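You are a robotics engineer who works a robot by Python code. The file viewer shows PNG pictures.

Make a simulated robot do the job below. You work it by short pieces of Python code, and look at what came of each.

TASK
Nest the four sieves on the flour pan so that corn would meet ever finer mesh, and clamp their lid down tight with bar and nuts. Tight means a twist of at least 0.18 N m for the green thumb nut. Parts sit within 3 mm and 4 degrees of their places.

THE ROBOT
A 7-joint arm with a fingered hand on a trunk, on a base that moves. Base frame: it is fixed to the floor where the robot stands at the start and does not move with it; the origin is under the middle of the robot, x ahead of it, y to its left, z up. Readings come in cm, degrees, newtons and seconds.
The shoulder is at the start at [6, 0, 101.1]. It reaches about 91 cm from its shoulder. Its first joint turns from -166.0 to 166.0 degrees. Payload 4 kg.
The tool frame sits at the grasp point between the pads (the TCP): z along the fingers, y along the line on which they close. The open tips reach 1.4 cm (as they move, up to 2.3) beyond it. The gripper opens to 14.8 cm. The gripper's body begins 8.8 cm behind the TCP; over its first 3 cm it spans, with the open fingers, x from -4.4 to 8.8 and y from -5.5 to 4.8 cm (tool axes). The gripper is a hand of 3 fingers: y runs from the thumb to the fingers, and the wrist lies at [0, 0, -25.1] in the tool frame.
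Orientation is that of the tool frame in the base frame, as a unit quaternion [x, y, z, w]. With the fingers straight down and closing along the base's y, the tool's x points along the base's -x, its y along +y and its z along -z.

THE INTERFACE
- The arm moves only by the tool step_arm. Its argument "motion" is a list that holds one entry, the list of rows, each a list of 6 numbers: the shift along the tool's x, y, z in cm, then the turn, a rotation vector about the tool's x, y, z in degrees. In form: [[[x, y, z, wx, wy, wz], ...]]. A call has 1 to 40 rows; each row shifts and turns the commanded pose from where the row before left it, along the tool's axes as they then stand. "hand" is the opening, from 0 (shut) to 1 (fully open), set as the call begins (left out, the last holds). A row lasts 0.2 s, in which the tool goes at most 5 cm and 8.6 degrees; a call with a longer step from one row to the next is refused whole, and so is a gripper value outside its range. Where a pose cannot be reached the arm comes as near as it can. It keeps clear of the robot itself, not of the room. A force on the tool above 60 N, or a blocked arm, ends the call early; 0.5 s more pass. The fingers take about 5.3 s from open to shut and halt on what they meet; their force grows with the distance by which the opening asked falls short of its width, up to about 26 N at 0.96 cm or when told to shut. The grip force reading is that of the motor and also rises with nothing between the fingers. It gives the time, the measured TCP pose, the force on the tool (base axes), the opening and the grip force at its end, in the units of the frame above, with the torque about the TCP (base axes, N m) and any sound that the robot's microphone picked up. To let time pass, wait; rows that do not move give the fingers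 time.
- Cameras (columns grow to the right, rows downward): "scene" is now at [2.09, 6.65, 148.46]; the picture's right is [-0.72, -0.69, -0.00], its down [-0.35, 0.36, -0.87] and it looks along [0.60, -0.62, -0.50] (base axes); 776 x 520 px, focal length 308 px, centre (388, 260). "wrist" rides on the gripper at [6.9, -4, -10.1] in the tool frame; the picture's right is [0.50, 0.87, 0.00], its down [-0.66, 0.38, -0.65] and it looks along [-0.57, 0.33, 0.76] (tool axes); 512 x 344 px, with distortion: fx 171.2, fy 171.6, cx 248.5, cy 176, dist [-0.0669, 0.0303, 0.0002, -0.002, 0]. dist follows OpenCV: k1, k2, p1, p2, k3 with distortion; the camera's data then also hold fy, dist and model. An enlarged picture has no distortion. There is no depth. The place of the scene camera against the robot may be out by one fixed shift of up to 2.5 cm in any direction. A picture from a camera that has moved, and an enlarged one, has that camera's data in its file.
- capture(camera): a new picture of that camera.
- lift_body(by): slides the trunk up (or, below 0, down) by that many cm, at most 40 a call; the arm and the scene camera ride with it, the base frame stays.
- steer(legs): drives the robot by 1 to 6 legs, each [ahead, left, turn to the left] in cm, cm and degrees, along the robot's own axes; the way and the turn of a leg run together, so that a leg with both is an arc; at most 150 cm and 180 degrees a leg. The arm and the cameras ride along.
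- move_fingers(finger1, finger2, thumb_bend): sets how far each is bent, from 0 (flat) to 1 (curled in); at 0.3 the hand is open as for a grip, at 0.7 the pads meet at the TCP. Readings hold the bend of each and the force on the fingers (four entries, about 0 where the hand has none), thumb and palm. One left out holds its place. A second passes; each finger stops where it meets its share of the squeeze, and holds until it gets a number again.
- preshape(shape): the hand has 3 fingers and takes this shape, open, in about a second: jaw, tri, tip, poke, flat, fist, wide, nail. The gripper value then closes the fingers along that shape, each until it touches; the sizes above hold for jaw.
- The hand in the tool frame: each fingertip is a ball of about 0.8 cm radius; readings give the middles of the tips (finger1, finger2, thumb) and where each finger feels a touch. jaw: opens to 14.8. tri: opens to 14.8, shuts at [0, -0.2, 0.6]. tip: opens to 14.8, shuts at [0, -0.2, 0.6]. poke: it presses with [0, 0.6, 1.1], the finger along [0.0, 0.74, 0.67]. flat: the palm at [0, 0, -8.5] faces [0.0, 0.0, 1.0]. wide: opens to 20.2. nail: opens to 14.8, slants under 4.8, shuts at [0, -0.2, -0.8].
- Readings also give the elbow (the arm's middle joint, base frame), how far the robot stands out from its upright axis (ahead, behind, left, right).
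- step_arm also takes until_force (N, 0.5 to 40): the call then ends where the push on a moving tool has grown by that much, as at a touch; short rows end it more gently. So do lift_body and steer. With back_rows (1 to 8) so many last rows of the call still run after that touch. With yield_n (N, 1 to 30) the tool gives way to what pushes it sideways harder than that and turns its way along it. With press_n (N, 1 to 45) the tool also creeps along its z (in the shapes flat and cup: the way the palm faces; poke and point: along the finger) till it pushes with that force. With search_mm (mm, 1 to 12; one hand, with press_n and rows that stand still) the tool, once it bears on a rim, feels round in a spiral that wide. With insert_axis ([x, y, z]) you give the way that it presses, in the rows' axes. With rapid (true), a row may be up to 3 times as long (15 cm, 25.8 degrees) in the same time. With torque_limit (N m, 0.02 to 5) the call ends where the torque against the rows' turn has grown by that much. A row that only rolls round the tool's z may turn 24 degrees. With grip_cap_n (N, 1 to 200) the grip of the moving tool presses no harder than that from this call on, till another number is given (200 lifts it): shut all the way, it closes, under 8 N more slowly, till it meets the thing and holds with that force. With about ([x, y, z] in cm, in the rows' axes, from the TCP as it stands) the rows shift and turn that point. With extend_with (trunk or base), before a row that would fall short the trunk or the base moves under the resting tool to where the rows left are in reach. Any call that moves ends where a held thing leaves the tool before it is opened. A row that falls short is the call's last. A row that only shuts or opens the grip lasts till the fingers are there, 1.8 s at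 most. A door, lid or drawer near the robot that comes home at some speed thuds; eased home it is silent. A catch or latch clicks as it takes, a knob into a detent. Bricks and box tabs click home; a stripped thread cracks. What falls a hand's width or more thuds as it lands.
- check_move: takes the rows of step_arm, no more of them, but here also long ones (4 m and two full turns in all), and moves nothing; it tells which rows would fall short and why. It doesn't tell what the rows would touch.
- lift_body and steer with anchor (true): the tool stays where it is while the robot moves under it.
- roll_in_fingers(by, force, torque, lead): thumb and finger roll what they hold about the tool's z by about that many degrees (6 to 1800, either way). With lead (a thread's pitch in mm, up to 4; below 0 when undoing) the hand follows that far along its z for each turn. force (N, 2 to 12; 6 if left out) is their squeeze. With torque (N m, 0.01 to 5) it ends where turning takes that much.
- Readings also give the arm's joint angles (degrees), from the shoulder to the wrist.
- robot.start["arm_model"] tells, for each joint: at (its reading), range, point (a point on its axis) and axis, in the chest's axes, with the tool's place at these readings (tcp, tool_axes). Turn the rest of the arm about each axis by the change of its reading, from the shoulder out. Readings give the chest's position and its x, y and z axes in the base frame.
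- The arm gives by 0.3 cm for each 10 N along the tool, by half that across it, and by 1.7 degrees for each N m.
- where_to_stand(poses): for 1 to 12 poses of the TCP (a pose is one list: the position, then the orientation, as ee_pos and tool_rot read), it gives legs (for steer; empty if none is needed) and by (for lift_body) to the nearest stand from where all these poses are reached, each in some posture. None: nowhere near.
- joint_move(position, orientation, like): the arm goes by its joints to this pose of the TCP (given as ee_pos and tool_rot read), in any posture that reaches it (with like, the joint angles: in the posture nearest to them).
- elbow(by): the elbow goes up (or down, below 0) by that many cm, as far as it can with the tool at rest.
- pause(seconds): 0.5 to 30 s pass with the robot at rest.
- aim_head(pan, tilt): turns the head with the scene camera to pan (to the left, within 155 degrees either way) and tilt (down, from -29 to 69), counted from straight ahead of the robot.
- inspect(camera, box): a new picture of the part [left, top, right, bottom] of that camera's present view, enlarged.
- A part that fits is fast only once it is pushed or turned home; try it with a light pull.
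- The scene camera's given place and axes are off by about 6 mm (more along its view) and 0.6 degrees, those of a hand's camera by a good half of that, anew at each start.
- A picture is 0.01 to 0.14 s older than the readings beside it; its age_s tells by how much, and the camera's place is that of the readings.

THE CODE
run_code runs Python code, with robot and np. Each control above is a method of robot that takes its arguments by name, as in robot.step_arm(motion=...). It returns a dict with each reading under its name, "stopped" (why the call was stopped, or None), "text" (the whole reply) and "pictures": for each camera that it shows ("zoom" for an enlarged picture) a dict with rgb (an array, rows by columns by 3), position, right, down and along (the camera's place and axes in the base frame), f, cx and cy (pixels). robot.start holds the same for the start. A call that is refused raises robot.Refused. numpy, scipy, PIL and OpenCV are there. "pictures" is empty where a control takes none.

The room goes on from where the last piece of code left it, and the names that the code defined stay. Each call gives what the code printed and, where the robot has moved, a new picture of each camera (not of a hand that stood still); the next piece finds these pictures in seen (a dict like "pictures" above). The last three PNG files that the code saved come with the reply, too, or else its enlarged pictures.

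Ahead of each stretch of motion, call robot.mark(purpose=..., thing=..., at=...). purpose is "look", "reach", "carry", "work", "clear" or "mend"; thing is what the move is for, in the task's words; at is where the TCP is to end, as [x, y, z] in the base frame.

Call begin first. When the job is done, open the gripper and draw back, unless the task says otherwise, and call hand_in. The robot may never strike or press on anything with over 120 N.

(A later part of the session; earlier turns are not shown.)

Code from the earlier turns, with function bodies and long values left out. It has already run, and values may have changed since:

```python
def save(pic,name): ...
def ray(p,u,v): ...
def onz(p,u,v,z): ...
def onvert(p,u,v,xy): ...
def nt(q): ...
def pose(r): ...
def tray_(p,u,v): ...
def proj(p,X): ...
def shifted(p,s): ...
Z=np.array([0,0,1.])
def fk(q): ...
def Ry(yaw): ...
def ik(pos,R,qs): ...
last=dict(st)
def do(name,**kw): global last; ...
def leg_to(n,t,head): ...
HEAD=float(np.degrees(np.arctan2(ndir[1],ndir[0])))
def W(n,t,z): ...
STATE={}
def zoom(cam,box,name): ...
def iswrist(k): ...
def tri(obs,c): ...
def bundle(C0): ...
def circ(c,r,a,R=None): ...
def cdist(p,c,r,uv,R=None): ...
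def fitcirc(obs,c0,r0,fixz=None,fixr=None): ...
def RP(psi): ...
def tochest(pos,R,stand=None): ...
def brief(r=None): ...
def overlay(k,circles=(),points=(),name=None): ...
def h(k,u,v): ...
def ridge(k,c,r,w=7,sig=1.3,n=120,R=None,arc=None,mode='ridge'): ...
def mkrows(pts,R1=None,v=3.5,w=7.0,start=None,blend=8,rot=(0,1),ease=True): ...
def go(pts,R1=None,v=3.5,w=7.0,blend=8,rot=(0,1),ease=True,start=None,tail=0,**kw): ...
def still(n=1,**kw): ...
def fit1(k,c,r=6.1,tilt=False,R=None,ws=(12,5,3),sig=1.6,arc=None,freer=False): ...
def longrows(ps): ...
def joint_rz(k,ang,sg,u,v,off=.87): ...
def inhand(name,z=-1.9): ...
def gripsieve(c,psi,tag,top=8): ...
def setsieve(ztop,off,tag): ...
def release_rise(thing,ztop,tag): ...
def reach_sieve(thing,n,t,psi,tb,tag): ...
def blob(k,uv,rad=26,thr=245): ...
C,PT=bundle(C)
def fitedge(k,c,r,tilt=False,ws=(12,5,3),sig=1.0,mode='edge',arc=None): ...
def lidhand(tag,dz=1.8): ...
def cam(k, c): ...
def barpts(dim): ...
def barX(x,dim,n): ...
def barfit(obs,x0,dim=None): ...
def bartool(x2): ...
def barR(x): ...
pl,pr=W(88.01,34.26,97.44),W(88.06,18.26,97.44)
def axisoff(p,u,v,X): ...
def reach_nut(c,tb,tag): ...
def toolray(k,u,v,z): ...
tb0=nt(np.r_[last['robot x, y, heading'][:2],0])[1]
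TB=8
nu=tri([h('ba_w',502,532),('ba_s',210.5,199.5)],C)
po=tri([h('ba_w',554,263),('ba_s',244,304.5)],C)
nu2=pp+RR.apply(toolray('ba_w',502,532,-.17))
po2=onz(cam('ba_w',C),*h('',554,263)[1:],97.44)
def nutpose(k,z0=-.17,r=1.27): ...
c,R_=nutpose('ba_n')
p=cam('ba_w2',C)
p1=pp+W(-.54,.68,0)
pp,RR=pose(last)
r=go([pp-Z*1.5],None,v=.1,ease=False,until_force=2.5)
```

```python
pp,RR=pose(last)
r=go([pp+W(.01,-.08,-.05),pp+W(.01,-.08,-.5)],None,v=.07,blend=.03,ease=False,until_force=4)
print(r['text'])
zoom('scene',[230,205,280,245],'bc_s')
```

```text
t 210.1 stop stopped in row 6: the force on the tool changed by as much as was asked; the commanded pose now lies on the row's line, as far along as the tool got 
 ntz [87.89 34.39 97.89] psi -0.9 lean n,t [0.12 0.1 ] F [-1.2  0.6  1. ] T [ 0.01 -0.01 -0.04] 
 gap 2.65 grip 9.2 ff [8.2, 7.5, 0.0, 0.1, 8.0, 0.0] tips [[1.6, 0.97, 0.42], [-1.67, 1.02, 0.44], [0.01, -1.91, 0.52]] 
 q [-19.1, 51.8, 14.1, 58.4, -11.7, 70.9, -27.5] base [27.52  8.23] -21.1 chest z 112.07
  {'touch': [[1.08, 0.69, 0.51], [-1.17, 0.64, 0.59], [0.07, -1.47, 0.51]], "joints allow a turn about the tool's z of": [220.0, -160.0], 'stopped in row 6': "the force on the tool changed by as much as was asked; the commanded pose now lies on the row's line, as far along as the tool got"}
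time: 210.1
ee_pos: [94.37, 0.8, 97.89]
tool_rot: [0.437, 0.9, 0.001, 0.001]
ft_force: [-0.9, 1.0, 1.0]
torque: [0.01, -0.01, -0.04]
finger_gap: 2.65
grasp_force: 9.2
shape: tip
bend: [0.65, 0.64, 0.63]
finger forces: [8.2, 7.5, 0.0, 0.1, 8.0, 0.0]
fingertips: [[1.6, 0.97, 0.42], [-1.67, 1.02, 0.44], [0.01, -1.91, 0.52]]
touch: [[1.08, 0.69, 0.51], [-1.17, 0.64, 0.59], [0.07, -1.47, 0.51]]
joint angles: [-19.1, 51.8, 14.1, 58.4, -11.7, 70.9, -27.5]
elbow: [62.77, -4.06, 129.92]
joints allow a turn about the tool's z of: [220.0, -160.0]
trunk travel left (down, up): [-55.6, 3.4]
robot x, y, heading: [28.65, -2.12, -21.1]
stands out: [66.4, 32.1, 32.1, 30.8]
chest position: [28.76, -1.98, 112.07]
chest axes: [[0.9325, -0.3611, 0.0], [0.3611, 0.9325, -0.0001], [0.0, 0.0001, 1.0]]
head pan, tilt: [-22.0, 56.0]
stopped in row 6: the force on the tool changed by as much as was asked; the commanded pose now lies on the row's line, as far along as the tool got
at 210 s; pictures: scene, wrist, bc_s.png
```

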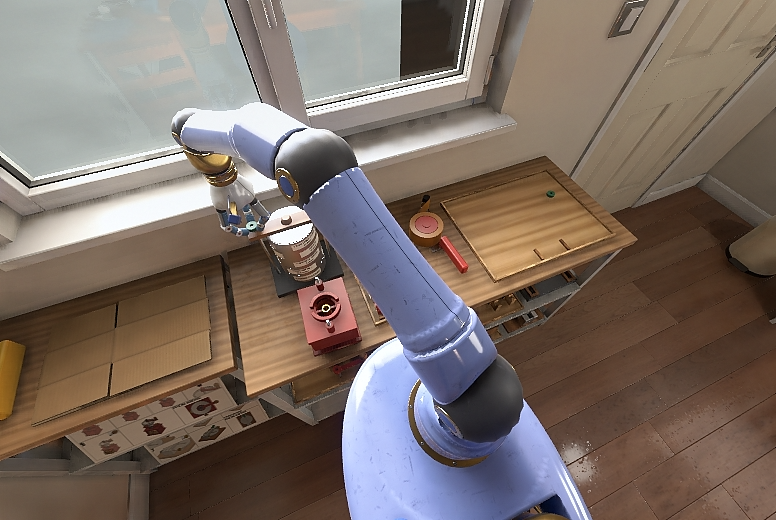

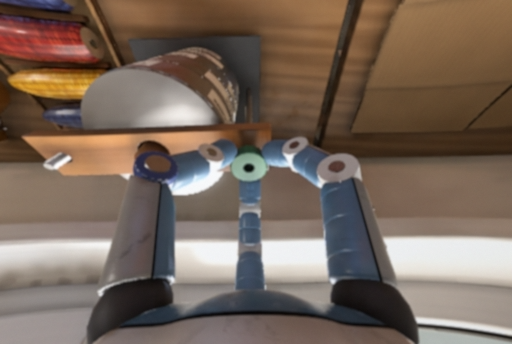

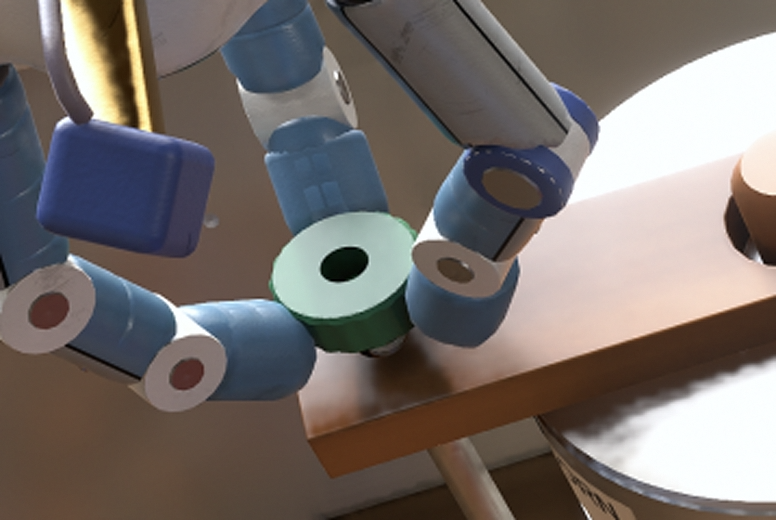

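```python
robot.mark(purpose='work',thing='green thumb nut (left post)',at=(pl+Z*0).tolist())
zoom('wrist',[195,110,305,190],'bc_w');overlay('bc_w',[],[pl])
r=do('roll_in_fingers',by=360,force=6,torque=.07,lead=1.25);print(r['text']);brief()
zoom('wrist',[195,110,305,190],'bd_w');overlay('bd_w',[],[pl]);zoom('scene',[230,205,280,245],'bd_s')
```

```text
time: 226.2
ee_pos: [94.37, 0.71, 97.79]
tool_rot: [0.898, -0.44, 0.0, 0.0]
ft_force: [-0.3, 0.2, -0.2]
mean force: [-0.3, -0.29, -0.16]
torque: [0.01, -0.01, 0.0]
finger_gap: 3.51
grasp_force: 0.1
shape: tip
bend: [0.6, 0.61, 0.6]
finger forces: [0.0, 0.0, 0.0, 0.1, 0.0, 0.0]
fingertips: [[2.18, 1.3, 0.63], [-2.17, 1.36, 0.56], [-0.02, -2.64, 0.55]]
joint angles: [-36.1, 52.8, -21.7, 58.3, 18.1, 71.8, 137.7]
elbow: [62.72, 1.81, 129.56]
trunk travel left (down, up): [-55.6, 3.4]
robot x, y, heading: [28.65, -2.12, -21.1]
stands out: [71.2, 32.1, 32.5, 30.8]
chest position: [28.78, -1.98, 112.07]
chest axes: [[0.9325, -0.3611, -0.0001], [0.3611, 0.9325, -0.0002], [0.0002, 0.0001, 1.0]]
head pan, tilt: [-22.0, 56.0]
fingers rolled: 360.0
strokes: 3
t 226.2 stop None 
 ntz [87.92 34.3  97.79] psi 178.7 lean n,t [0. 0.] F [-0.4  0.1 -0.2] T [ 0.01 -0.01  0.  ] 
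 gap 3.51 grip 0.1 ff [0.0, 0.0, 0.0, 0.1, 0.0, 0.0] tips [[2.18, 1.3, 0.63], [-2.17, 1.36, 0.56], [-0.02, -2.64, 0.55]] 
 q [-36.1, 52.8, -21.7, 58.3, 18.1, 71.8, 137.7] base [27.52  8.23] -21.1 chest z 112.07
  {'mean force': [-0.3, -0.29, -0.16], 'fingers rolled': 360.0, 'strokes': 3}
at 226 s; pictures: scene, wrist, bc_w.png, bd_w.png, bd_s.png
```

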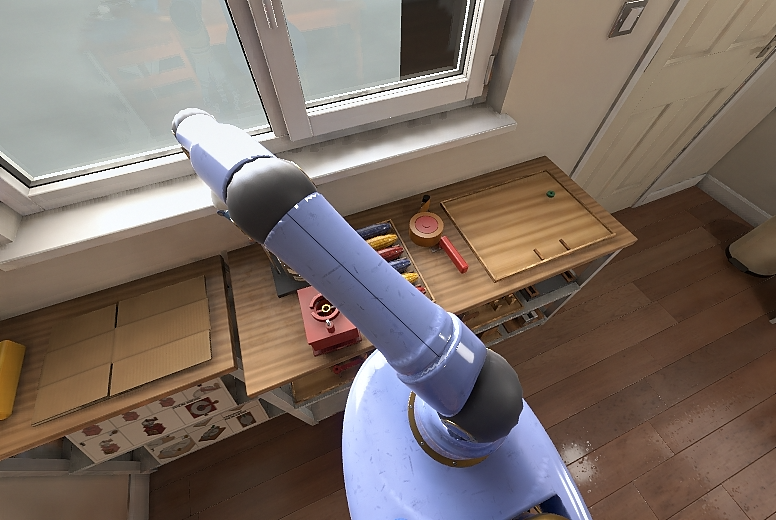

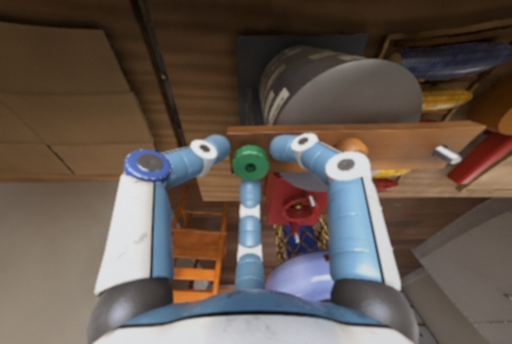

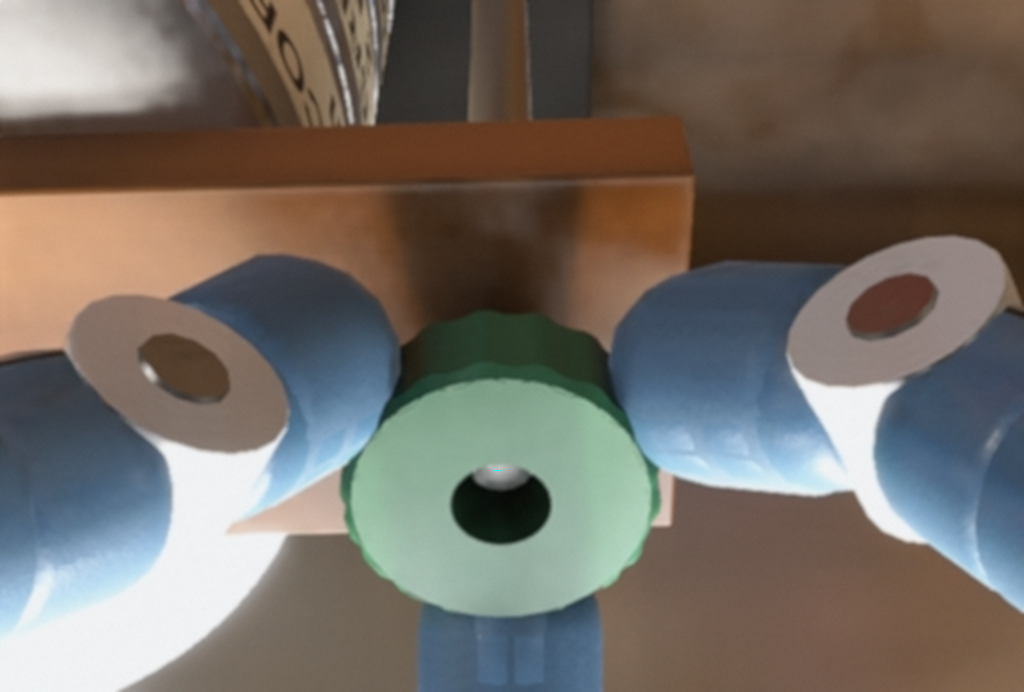

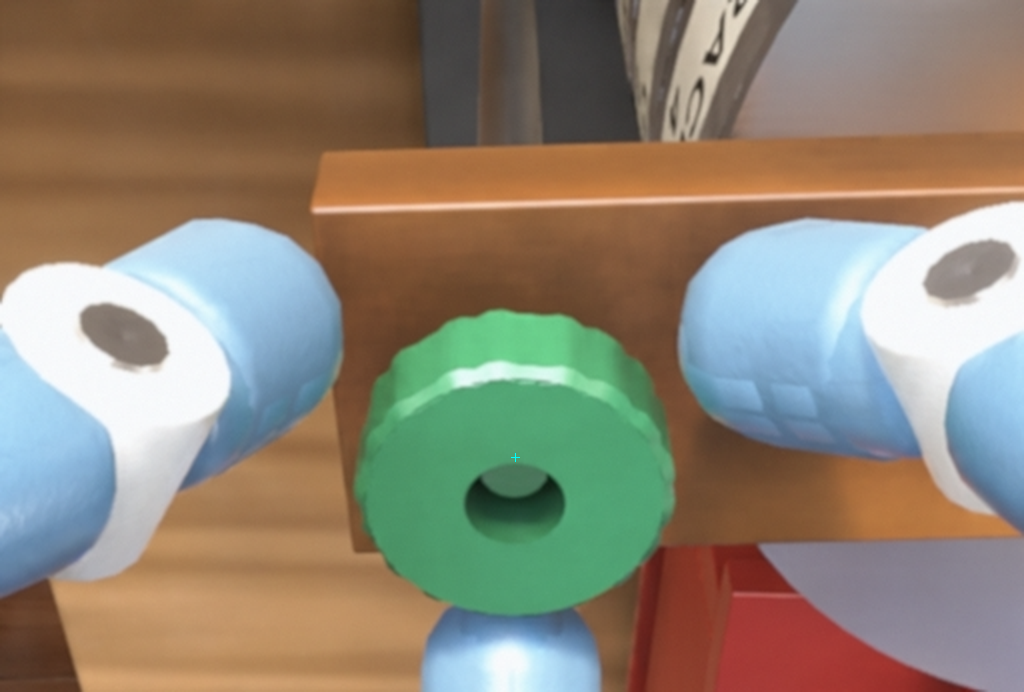

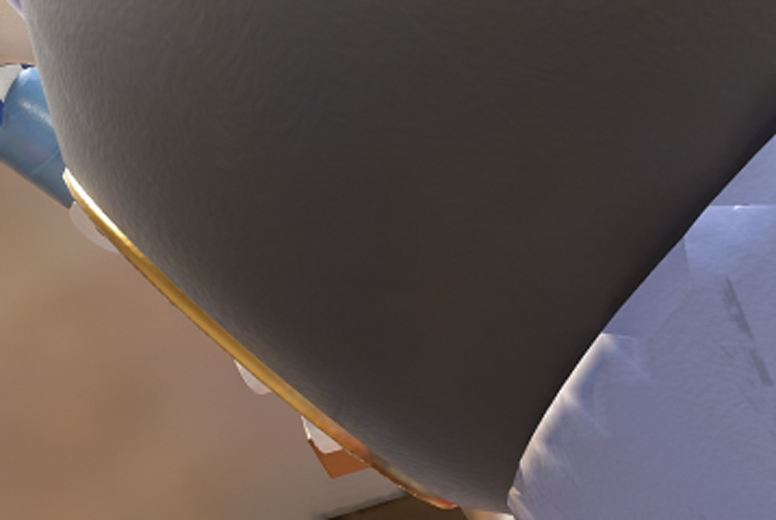

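```python
zoom('wrist',[390,100,512,185],'bd_r');overlay('bd_r',[],[pr])
r=do('roll_in_fingers',by=720,force=6,torque=.07,lead=1.25);brief()
zoom('wrist',[195,110,305,190],'be_w');overlay('be_w',[],[pl]);zoom('scene',[230,195,330,260],'be_s')
```

```text
t 267.0 stop None 
 ntz [88.01 34.24 97.34] psi 178.1 lean n,t [-0.22  0.14] F [ 0.4  0.6 -0.3] T [-0.02  0.02  0.02] 
 gap 3.19 grip 0.0 ff [0.0, 0.1, 0.1, 0.0, 0.0, 0.1] tips [[2.12, 1.19, 0.6], [-2.12, 1.27, 0.52], [-0.01, -2.44, 0.63]] 
 q [-36.1, 53.2, -21.9, 58.2, 18.5, 71.7, 138.2] base [27.52  8.23] -21.1 chest z 112.07
  {'mean force': [0.07, -0.67, -0.05], 'fingers rolled': 720.0, 'strokes': 5}
at 267 s; pictures: scene, wrist, bd_r.png, be_w.png, be_s.png
```

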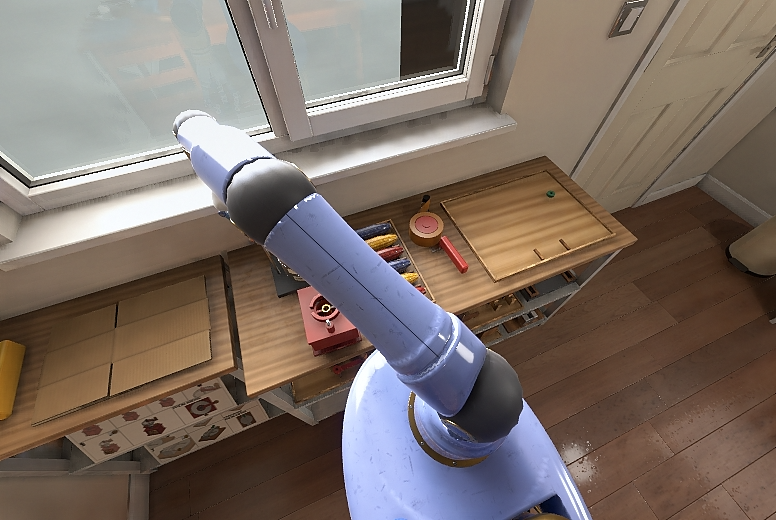

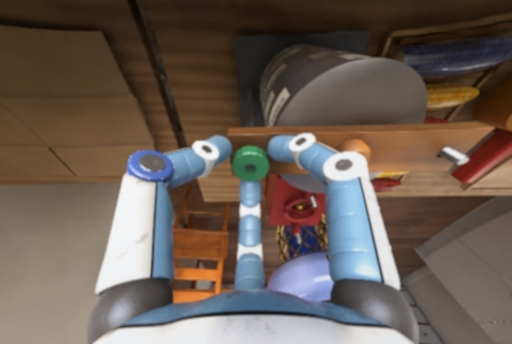

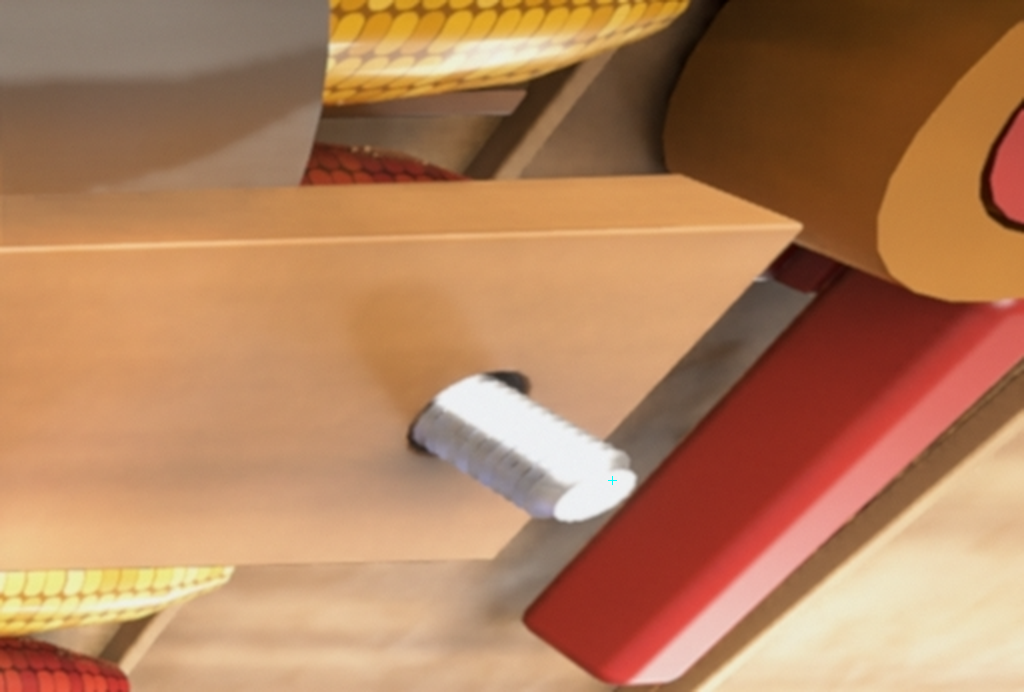

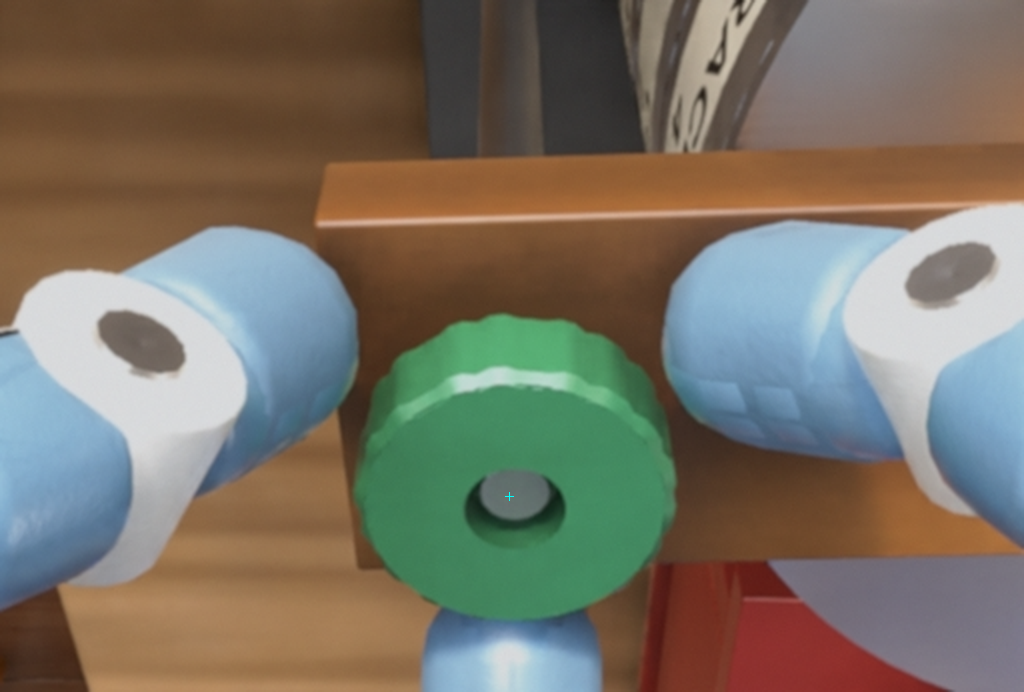

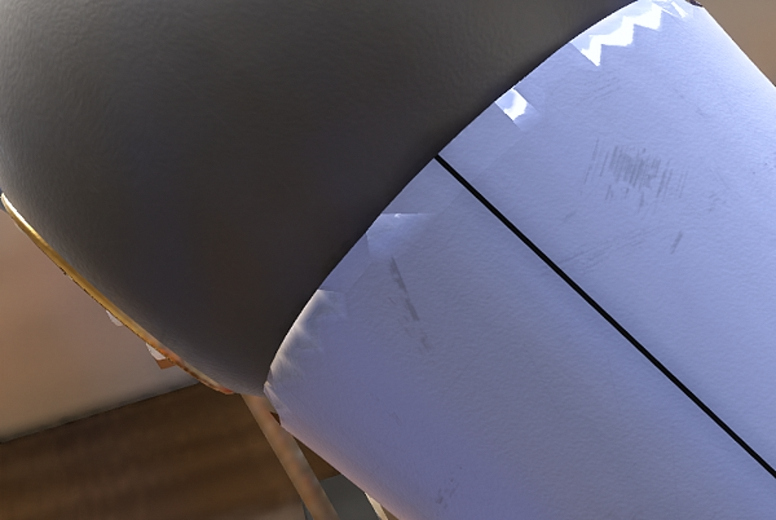

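```python
zoom('wrist',[390,100,512,185],'be_r');overlay('be_r',[],[pr])
```

```text
at 267 s; pictures: be_r.png
```

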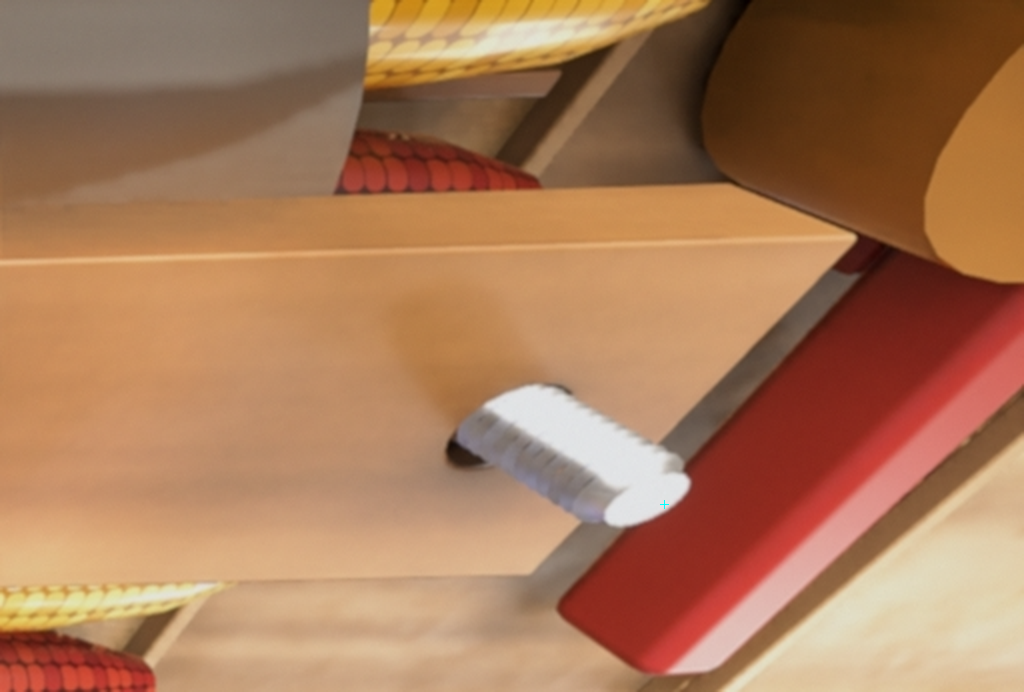

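```python
r=do('step_arm',motion=[[[0,0,-.18,0,0,0]]*2]);brief()
r=do('roll_in_fingers',by=360,force=6,torque=.07,lead=1.25);brief()
zoom('wrist',[195,110,305,190],'bf_w');overlay('bf_w',[],[pl]);zoom('wrist',[390,100,512,185],'bf_r');overlay('bf_r',[],[pr])
```

```text
t 267.7 stop None 
 ntz [88.04 34.22 97.68] psi 178.1 lean n,t [-0.22  0.14] F [-0.5 -0.3 -0.1] T [-0.02 -0.02 -0.02] 
 gap 3.2 grip 0.1 ff [0.0, 0.0, 0.1, 0.1, 0.0, 0.0] tips [[2.12, 1.19, 0.6], [-2.12, 1.27, 0.52], [-0.01, -2.44, 0.63]] 
 q [-36.1, 53.0, -21.9, 58.1, 18.5, 72.1, 138.2] base [27.52  8.23] -21.1 chest z 112.07
  {"joints allow a turn about the tool's z of": [40.0, -340.0]}
t 290.6 stop None 
 ntz [87.92 34.28 97.71] psi 177.9 lean n,t [-0.31  0.38] F [-0.4  0.1 -0.2] T [-0.01 -0.   -0.01] 
 gap 3.2 grip 0.0 ff [0.1, 0.1, 0.0, 0.1, 0.1, 0.2] tips [[2.12, 1.19, 0.6], [-2.12, 1.27, 0.52], [-0.07, -2.45, 0.63]] 
 q [-36.0, 53.0, -21.9, 58.3, 18.7, 71.9, 138.3] base [27.52  8.23] -21.1 chest z 112.07
  {'mean force': [-0.41, -0.34, -0.44], 'fingers rolled': 360.0, 'strokes': 3}
at 291 s; pictures: scene, wrist, bf_w.png, bf_r.png
```

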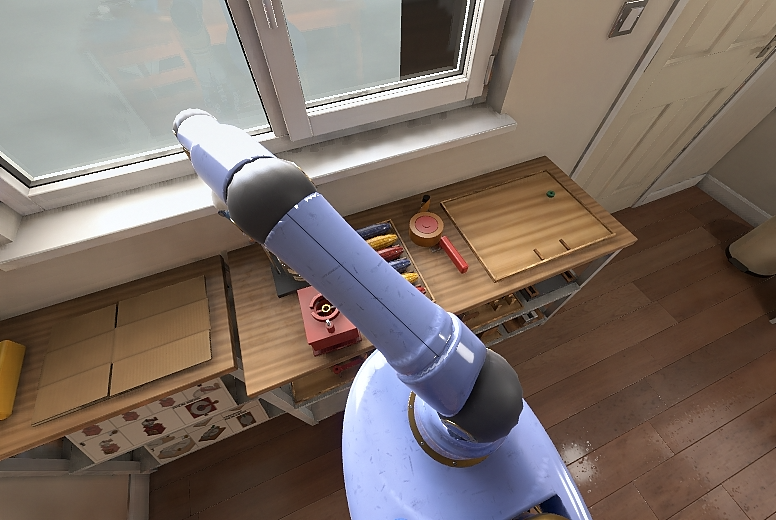

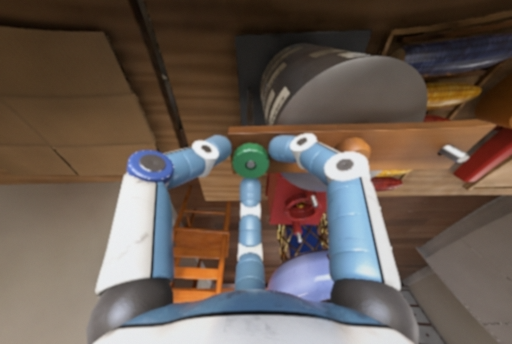

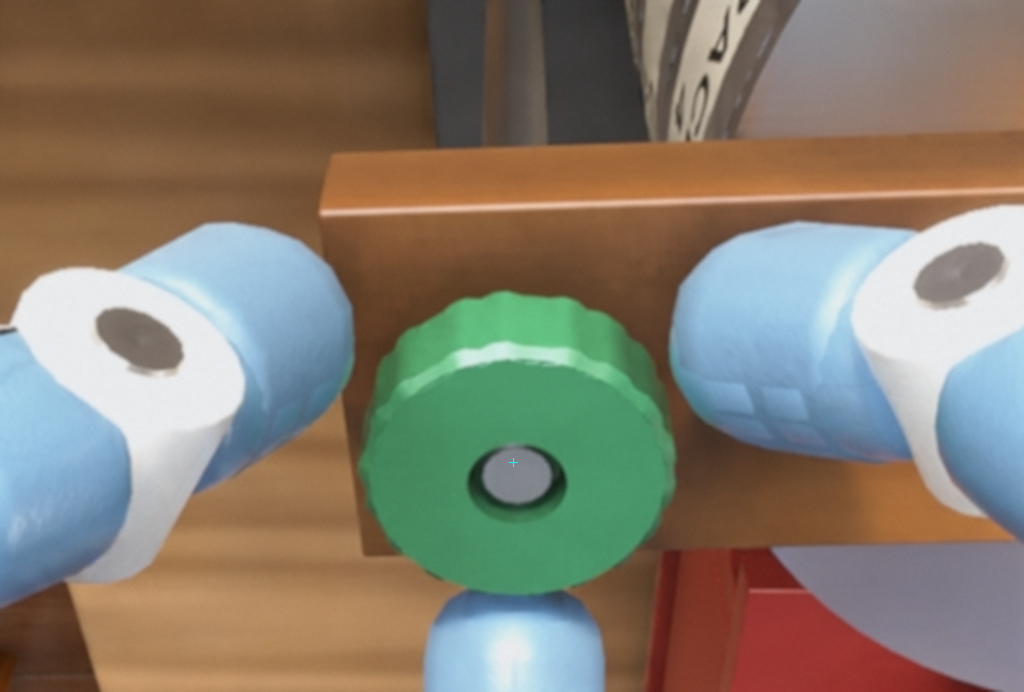

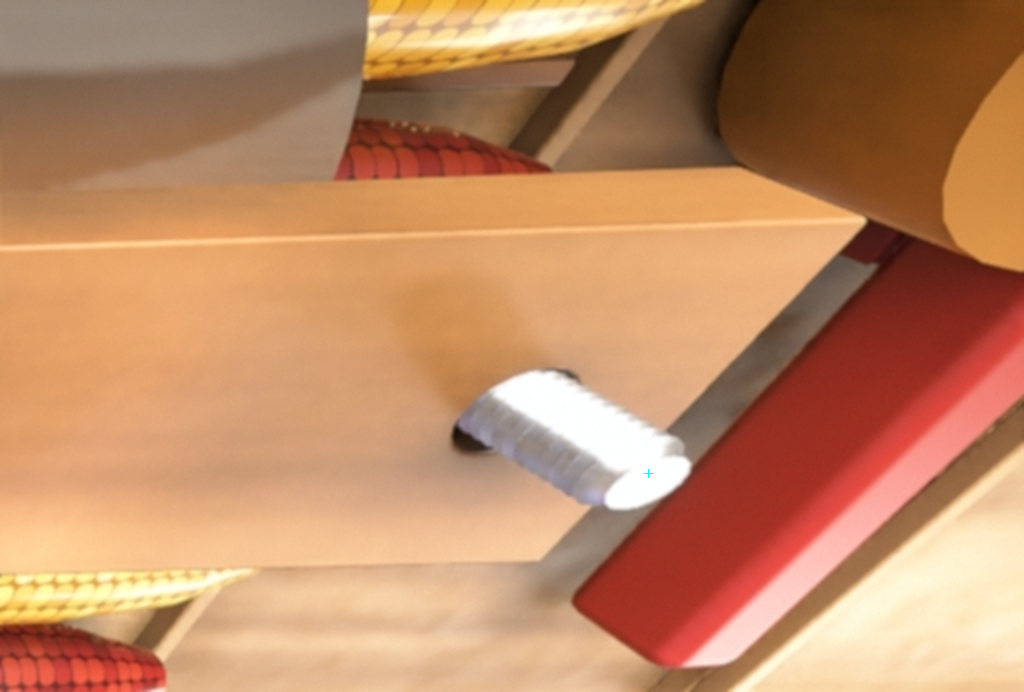

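```python
robot.mark(purpose='clear',thing='green thumb nut (left post)',at=W(87,33,103).tolist())
r=go([W(87.95,34.28,101),W(87,33,103)],RP(-160),v=2,blend=1.5,rot=(.3,1),hand=.3)
reach_nut(W(83.75,-62.45,76.45),-30,'bg_w')
```

```text
t 292.3 stop None 
 ntz [ 87.03  32.95 102.88] psi -159.9 lean n,t [-0.1  -0.13] F [-0.6  0.2  0.3] T [ 0.02 -0.02  0.  ] 
 gap 4.38 grip 0.0 ff [0.0, 0.1, 0.0, 0.0, 0.1, 0.0] tips [[2.58, 1.51, 0.59], [-2.62, 1.46, 0.58], [-0.04, -3.06, 0.64]] 
 q [-34.3, 47.0, -18.6, 59.3, 13.9, 75.9, 117.4] base [27.52  8.23] -21.1 chest z 112.07
  {"joints allow a turn about the tool's z of": [60.0, -320.0]}
t 294.9 stop None 
 ntz [ 86.85  -5.57 102.86] psi -159.5 lean n,t [-0.33 -0.15] F [-0.1  1.  -0.4] T [-0.02  0.02  0.02] 
 gap 4.38 grip 0.1 ff [0.0, 0.1, 0.0, 0.0, 0.0, 0.1] tips [[2.58, 1.51, 0.59], [-2.62, 1.46, 0.58], [-0.04, -3.06, 0.64]] 
 q [-34.2, 47.1, -18.7, 59.0, 13.9, 76.1, 117.5] base [ 27.55 -30.08] -21.0 chest z 111.92
every row is in reach
fingertips at the last pose, as now bent (base frame): [[55.5, -85.1, 75.9], [58.8, -89.2, 75.9], [53.5, -90.1, 75.9]]
t 301.1 stop None 
 ntz [ 83.71 -62.38  79.32] psi -0.0 lean n,t [ 0.22 -0.13] F [-0.2  0.2  0.1] T [-0.02  0.    0.  ] 
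 gap 4.61 grip 0.1 ff [0.0, 0.2, 0.0, 0.0, 0.2, 0.1] tips [[2.69, 1.59, 0.58], [-2.71, 1.67, 0.63], [-0.04, -3.06, 0.64]] 
 q [38.8, 66.6, 12.0, 63.8, -14.3, 50.7, -84.8] base [ 27.56 -30.05] -21.0 chest z 111.92
  {"joints allow a turn about the tool's z of": [290.0, -100.0]}
at 301 s; pictures: scene, wrist, bg_w.png
```

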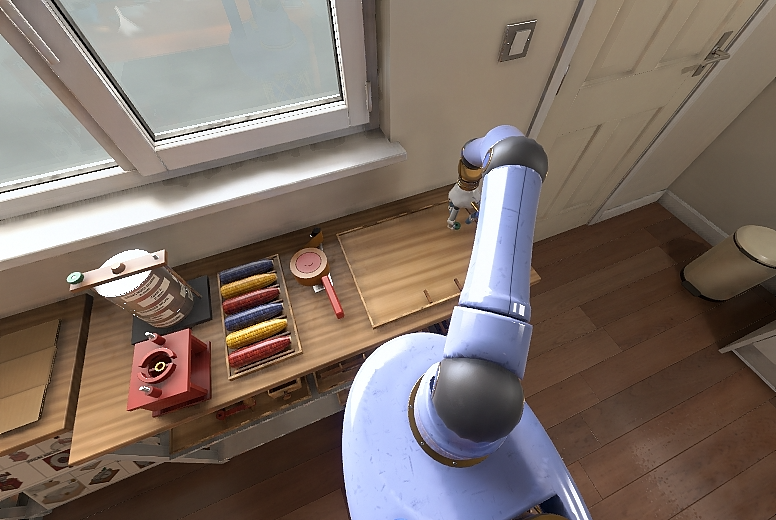

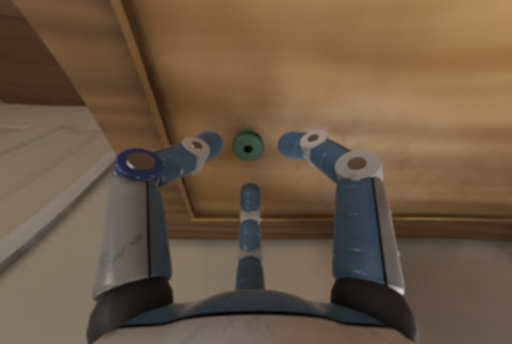

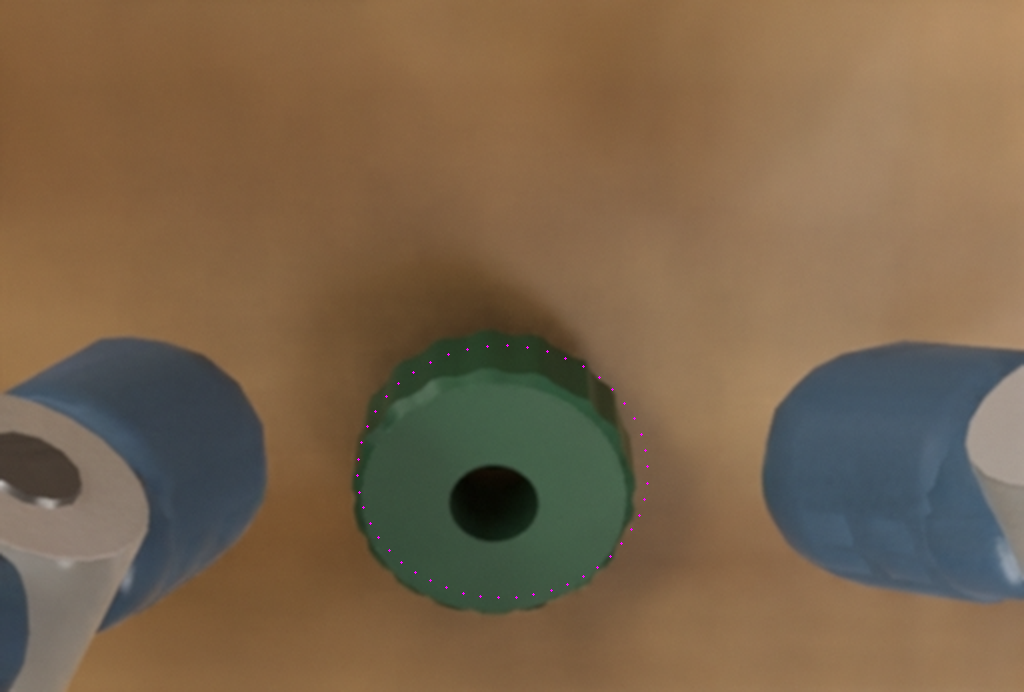

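```python
zoom('scene',[55,240,175,320],'bg_s')
c=onz(cam('bg_w',C),*h('',494,503)[1:],76.42);print(nt(c))
r=go([np.r_[c[:2],78],np.r_[c[:2],76.35]],RP(0),v=.8,blend=.6)
if abs(r['ft_force'][2])<2.5:
    r=still(8,hand=.14,grip_cap_n=9)
    if min(np.array(r['finger forces'])[[0,1,4]])>3:
        pp,RR=pose(last);up=RR.inv().apply(Z)
        r=do('step_arm',motion=[[list(up*d)+[0,0,0] for d in(.2,.4,.8,.8,.5)]]);brief()
zoom('wrist',[195,120,305,195],'bh_w');overlay('bh_w',[],[])
```

```text
[ 84.034 -62.535  76.42 ]
t 302.6 stop None 
 ntz [ 83.94 -62.56  76.52] psi -0.0 lean n,t [ 0.22 -0.13] F [-0.5 -1.   0.4] T [-0.03 -0.01 -0.03] 
 gap 4.61 grip 0.0 ff [0.1, 0.1, 0.1, 0.0, 0.0, 0.0] tips [[2.69, 1.59, 0.58], [-2.71, 1.67, 0.63], [-0.04, -3.06, 0.64]] 
 q [38.4, 70.7, 11.7, 60.7, -14.5, 49.6, -84.9] base [ 27.56 -30.05] -21.0 chest z 111.92
  {"joints allow a turn about the tool's z of": [290.0, -100.0]}
t 305.0 stop None 
 ntz [ 83.94 -62.56  76.53] psi -0.0 lean n,t [ 0.22 -0.13] F [-0.6  0.6  0.4] T [ 0.02  0.02 -0.03] 
 gap 2.38 grip 6.3 ff [6.2, 5.9, 0.1, 0.0, 5.2, 0.1] tips [[1.86, 1.12, 0.59], [-1.72, 0.84, 0.6], [-0.05, -1.89, 0.63]] 
 q [38.4, 70.7, 11.7, 60.8, -14.5, 49.6, -84.9] base [ 27.56 -30.05] -21.0 chest z 111.92
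  {'mean force': [0.08, 0.01, -0.01], 'touch': [[1.24, 0.78, 0.68], [-1.05, 0.8, 0.65], [0.07, -1.3, 0.54]], "joints allow a turn about the tool's z of": [290.0, -100.0]}
t 306.5 stop None 
 ntz [ 84.05 -62.45  79.08] psi -0.0 lean n,t [0.04 0.46] F [ 0.6 -0.7 -0.3] T [-0.02  0.02 -0.02] 
 gap 2.41 grip 8.0 ff [7.2, 6.1, 0.0, 0.0, 5.4, 0.0] tips [[1.81, 1.06, 0.45], [-1.72, 1.01, 0.61], [-0.05, -1.89, 0.63]] 
 q [38.8, 67.9, 12.3, 61.6, -14.0, 52.0, -85.3] base [ 27.56 -30.05] -21.0 chest z 111.92
  {'touch': [[1.23, 0.73, 0.54], [-1.14, 0.83, 0.67], [0.03, -1.25, 0.52]], "joints allow a turn about the tool's z of": [290.0, -100.0]}
at 306 s; pictures: scene, wrist, bg_s.png, bh_w.png
```

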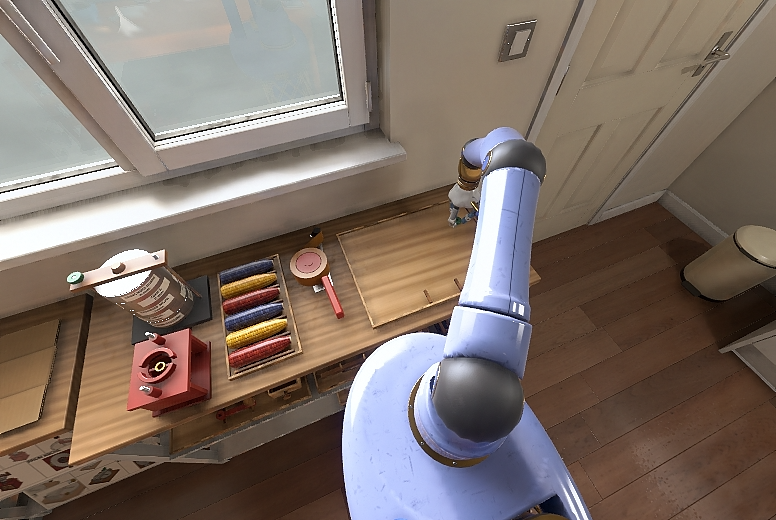

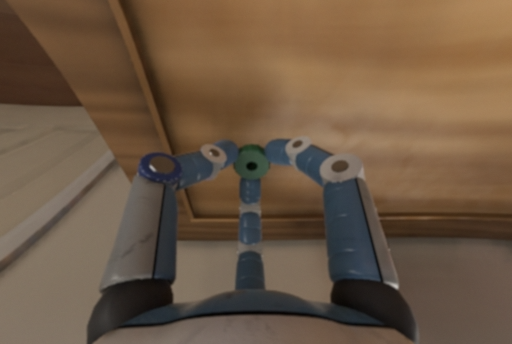

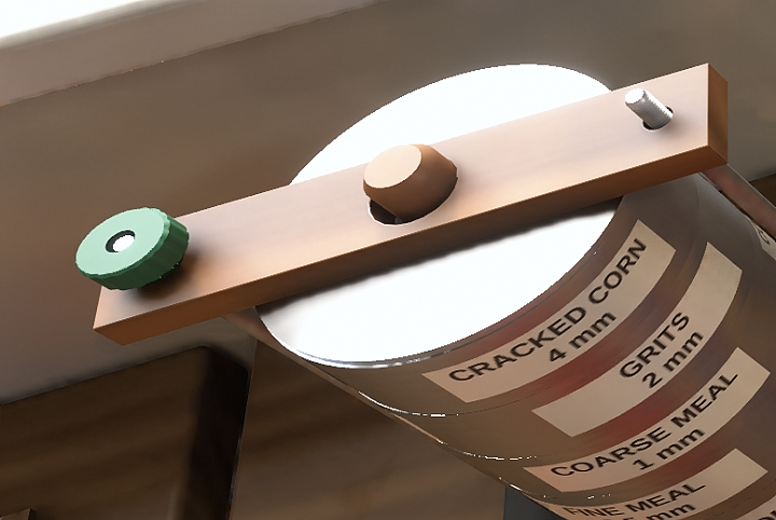

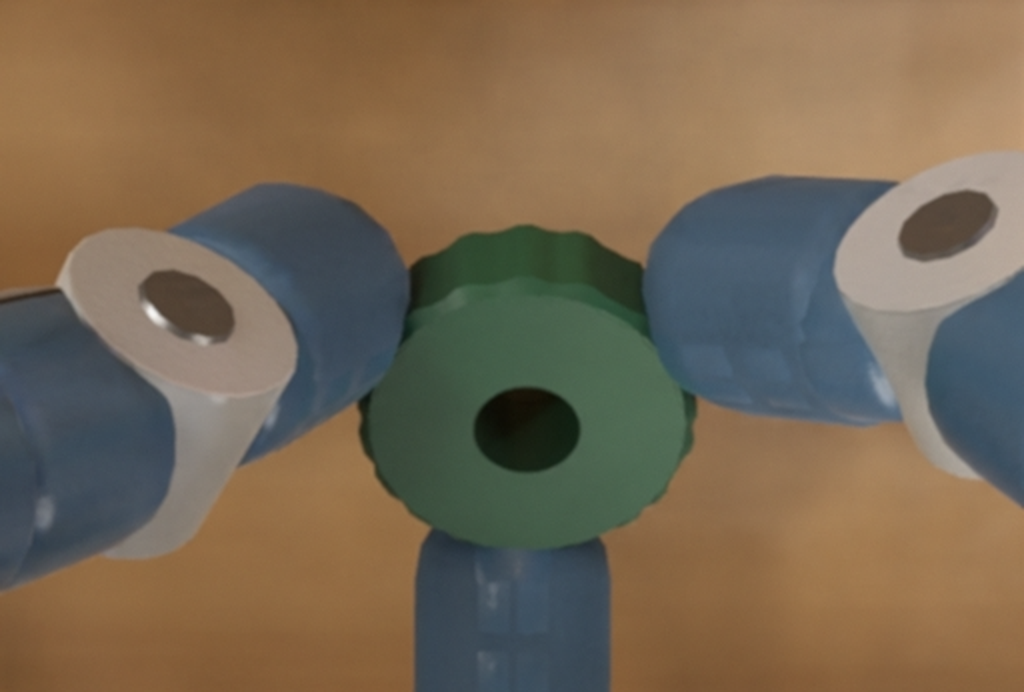

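```python
robot.mark(purpose='carry',thing='green thumb nut',at=(pr+Z*.5).tolist())
pp,RR=pose(last);tb0=nt(np.r_[last['robot x, y, heading'][:2],0])[1];TB=7.5
r=go([pp+W(0,3,10),W(86,-35,100.5),W(88,18.2-(TB-tb0),101.8)],RP(0),v=3.5,blend=9)
if not r['stopped']:
    r=do('steer',legs=[leg_to(27.5,TB,HEAD)]);brief()
    zoom('wrist',[195,95,305,190],'bi_w');overlay('bi_w',[],[pr])
    zoom('wrist',[200,90,440,160],'bi_w2');overlay('bi_w2',[],[pl,pr])
    zoom('wrist',[206,137,291,193],'bi_n');c,R_=nutpose('bi_n',0,1.29);overlay('bi_n',[(c,1.29,R_),(c,.43,R_)],[])
```

```text
t 310.4 stop None 
 ntz [ 88.08 -19.31 101.93] psi -0.0 lean n,t [ 0.09 -0.35] F [-0.3  0.7 -1. ] T [-0.    0.01  0.  ] 
 gap 2.4 grip 8.8 ff [9.3, 8.7, 0.0, 0.1, 7.0, 0.0] tips [[1.81, 1.06, 0.45], [-1.62, 1.02, 0.56], [0.06, -1.86, 0.5]] 
 q [-1.3, 40.6, 17.2, 72.4, -12.2, 68.8, -40.9] base [ 27.56 -30.05] -21.0 chest z 111.92
  {'touch': [[1.3, 0.95, 0.53], [-1.16, 0.79, 0.55], [0.17, -1.34, 0.49]], "joints allow a turn about the tool's z of": [240.0, -150.0]}
t 313.7 stop None 
 ntz [ 87.73  18.43 101.84] psi 0.1 lean n,t [ 0.21 -0.25] F [ 0.   0.2 -0.3] T [-0.01  0.01  0.03] 
 gap 2.33 grip 8.4 ff [9.5, 8.0, 0.0, 0.1, 6.8, 0.0] tips [[1.81, 1.06, 0.45], [-1.56, 1.05, 0.57], [0.01, -1.79, 0.53]] 
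 q [-1.3, 40.5, 17.2, 72.6, -12.2, 68.6, -41.0] base [27.38  7.17] -20.6 chest z 112.0
  {'touch': [[1.34, 0.77, 0.47], [-1.13, 0.83, 0.58], [0.15, -1.27, 0.6]]}
nut [-1.539  0.181  2.011] lean [12.394 -0.421] 0.6443904222314669 30
at 314 s; pictures: scene, wrist, bi_w.png, bi_w2.png, bi_n.png
```

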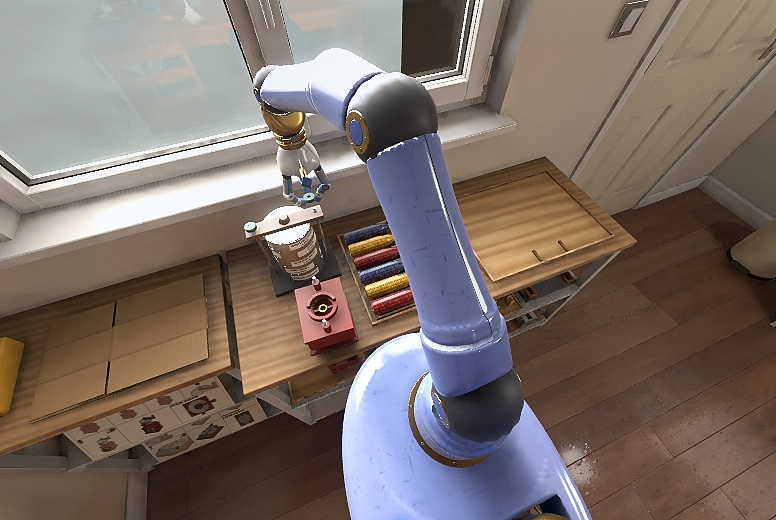

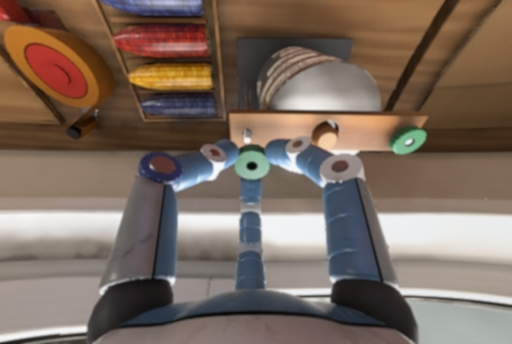

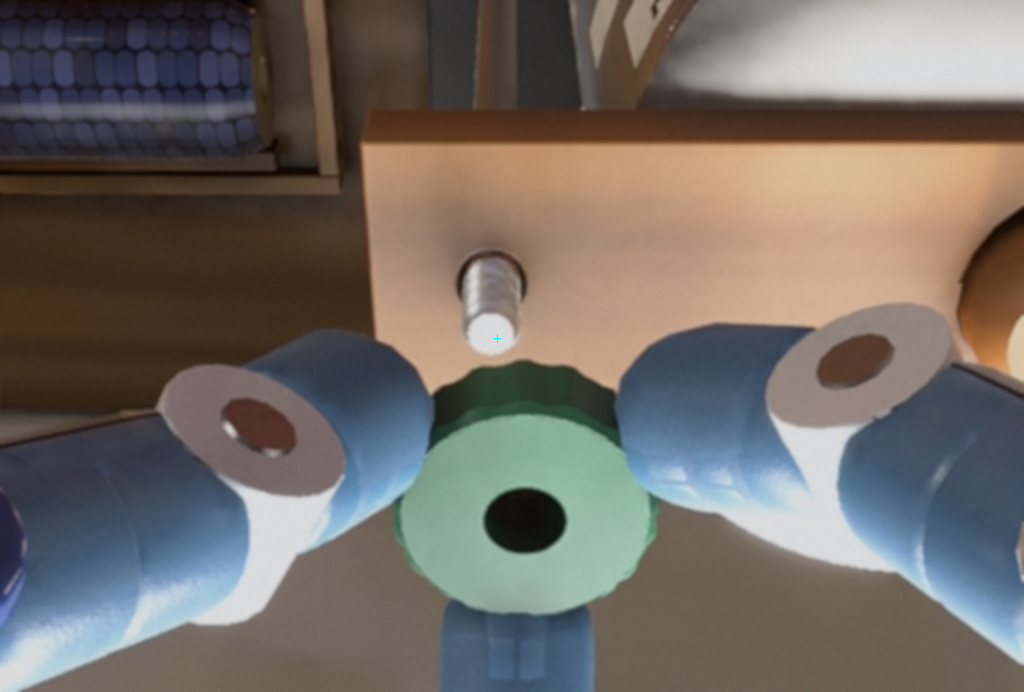

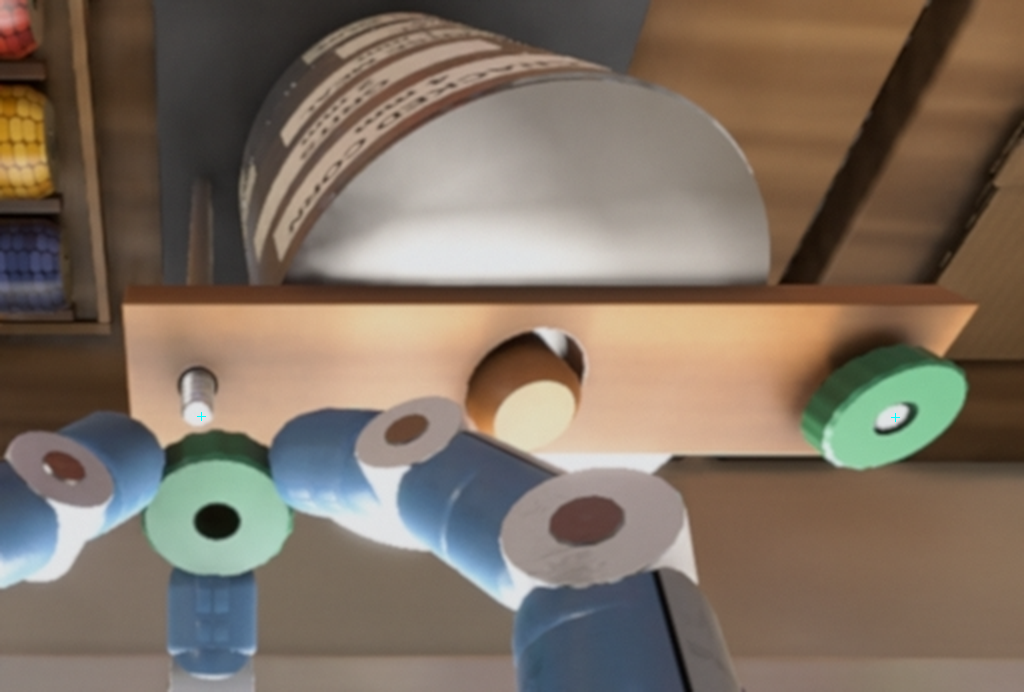

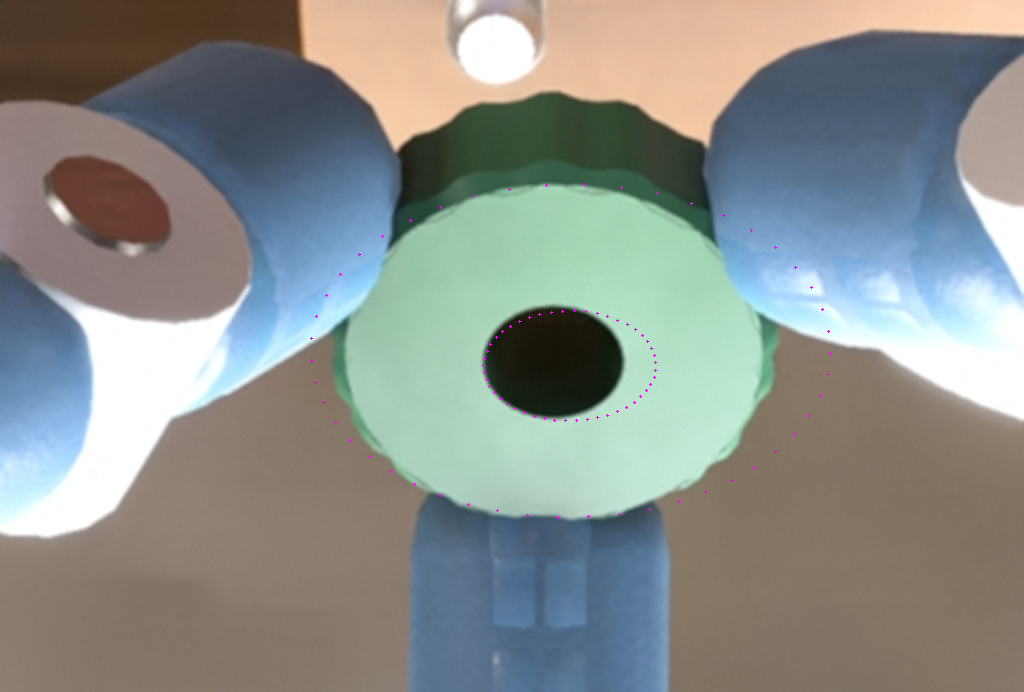

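```python
pp,RR=pose(last)
c0=pp+RR.apply(toolray('bi_n',554,361,-.05))
c,R_,e,uv=fitedge('bi_n',c0,1.29,tilt=True,ws=(5,3,2),mode='fall');print('nut',nt(c),nt(c-pp),np.degrees(nt(R_.apply(Z))[:2]),e)
po=onz(cam('bi_n',C),*h('',496,49)[1:],97.44);print('post',nt(po),'d',nt(po-c))
zoom('wrist',[285,105,370,161],'bi_k');zoom('wrist',[365,110,450,166],'bi_l');zoom('scene',[238,180,338,260],'bi_s')
p=cam('bi_w2',C);b=onz(p,*h('',894,416)[1:],97.44);mid=(po+b)/2;print('left post',nt(b),'mid',nt(mid),'knob',nt(onz(p,*h('',536,415)[1:],97.3)))
cl,R_2,e,uv=fitedge('bi_w2',W(88.1,26.1,94.77),6.22,ws=(4,2),arc=(110,250));print('lid',nt(cl),e)
overlay('bi_k',[(np.r_[mid[:2],97.3],.9),(np.r_[mid[:2],95.9],1.4)],[]);overlay('bi_l',[],[])
```

```text
nut [ 87.688  18.574 101.885] [-0.044  0.14   0.045] [-1.223 -0.629] 0.237932209101319
post [87.99  18.171 97.44 ] d [ 0.302 -0.404 -4.445]
left post [87.962 34.194 97.44 ] mid [87.976 26.182 97.44 ] knob [88.059 26.045 97.3  ]
lid [88.08  25.991 94.718] 0.2663674386828349
at 314 s; pictures: bi_s.png, bi_k.png, bi_l.png
```

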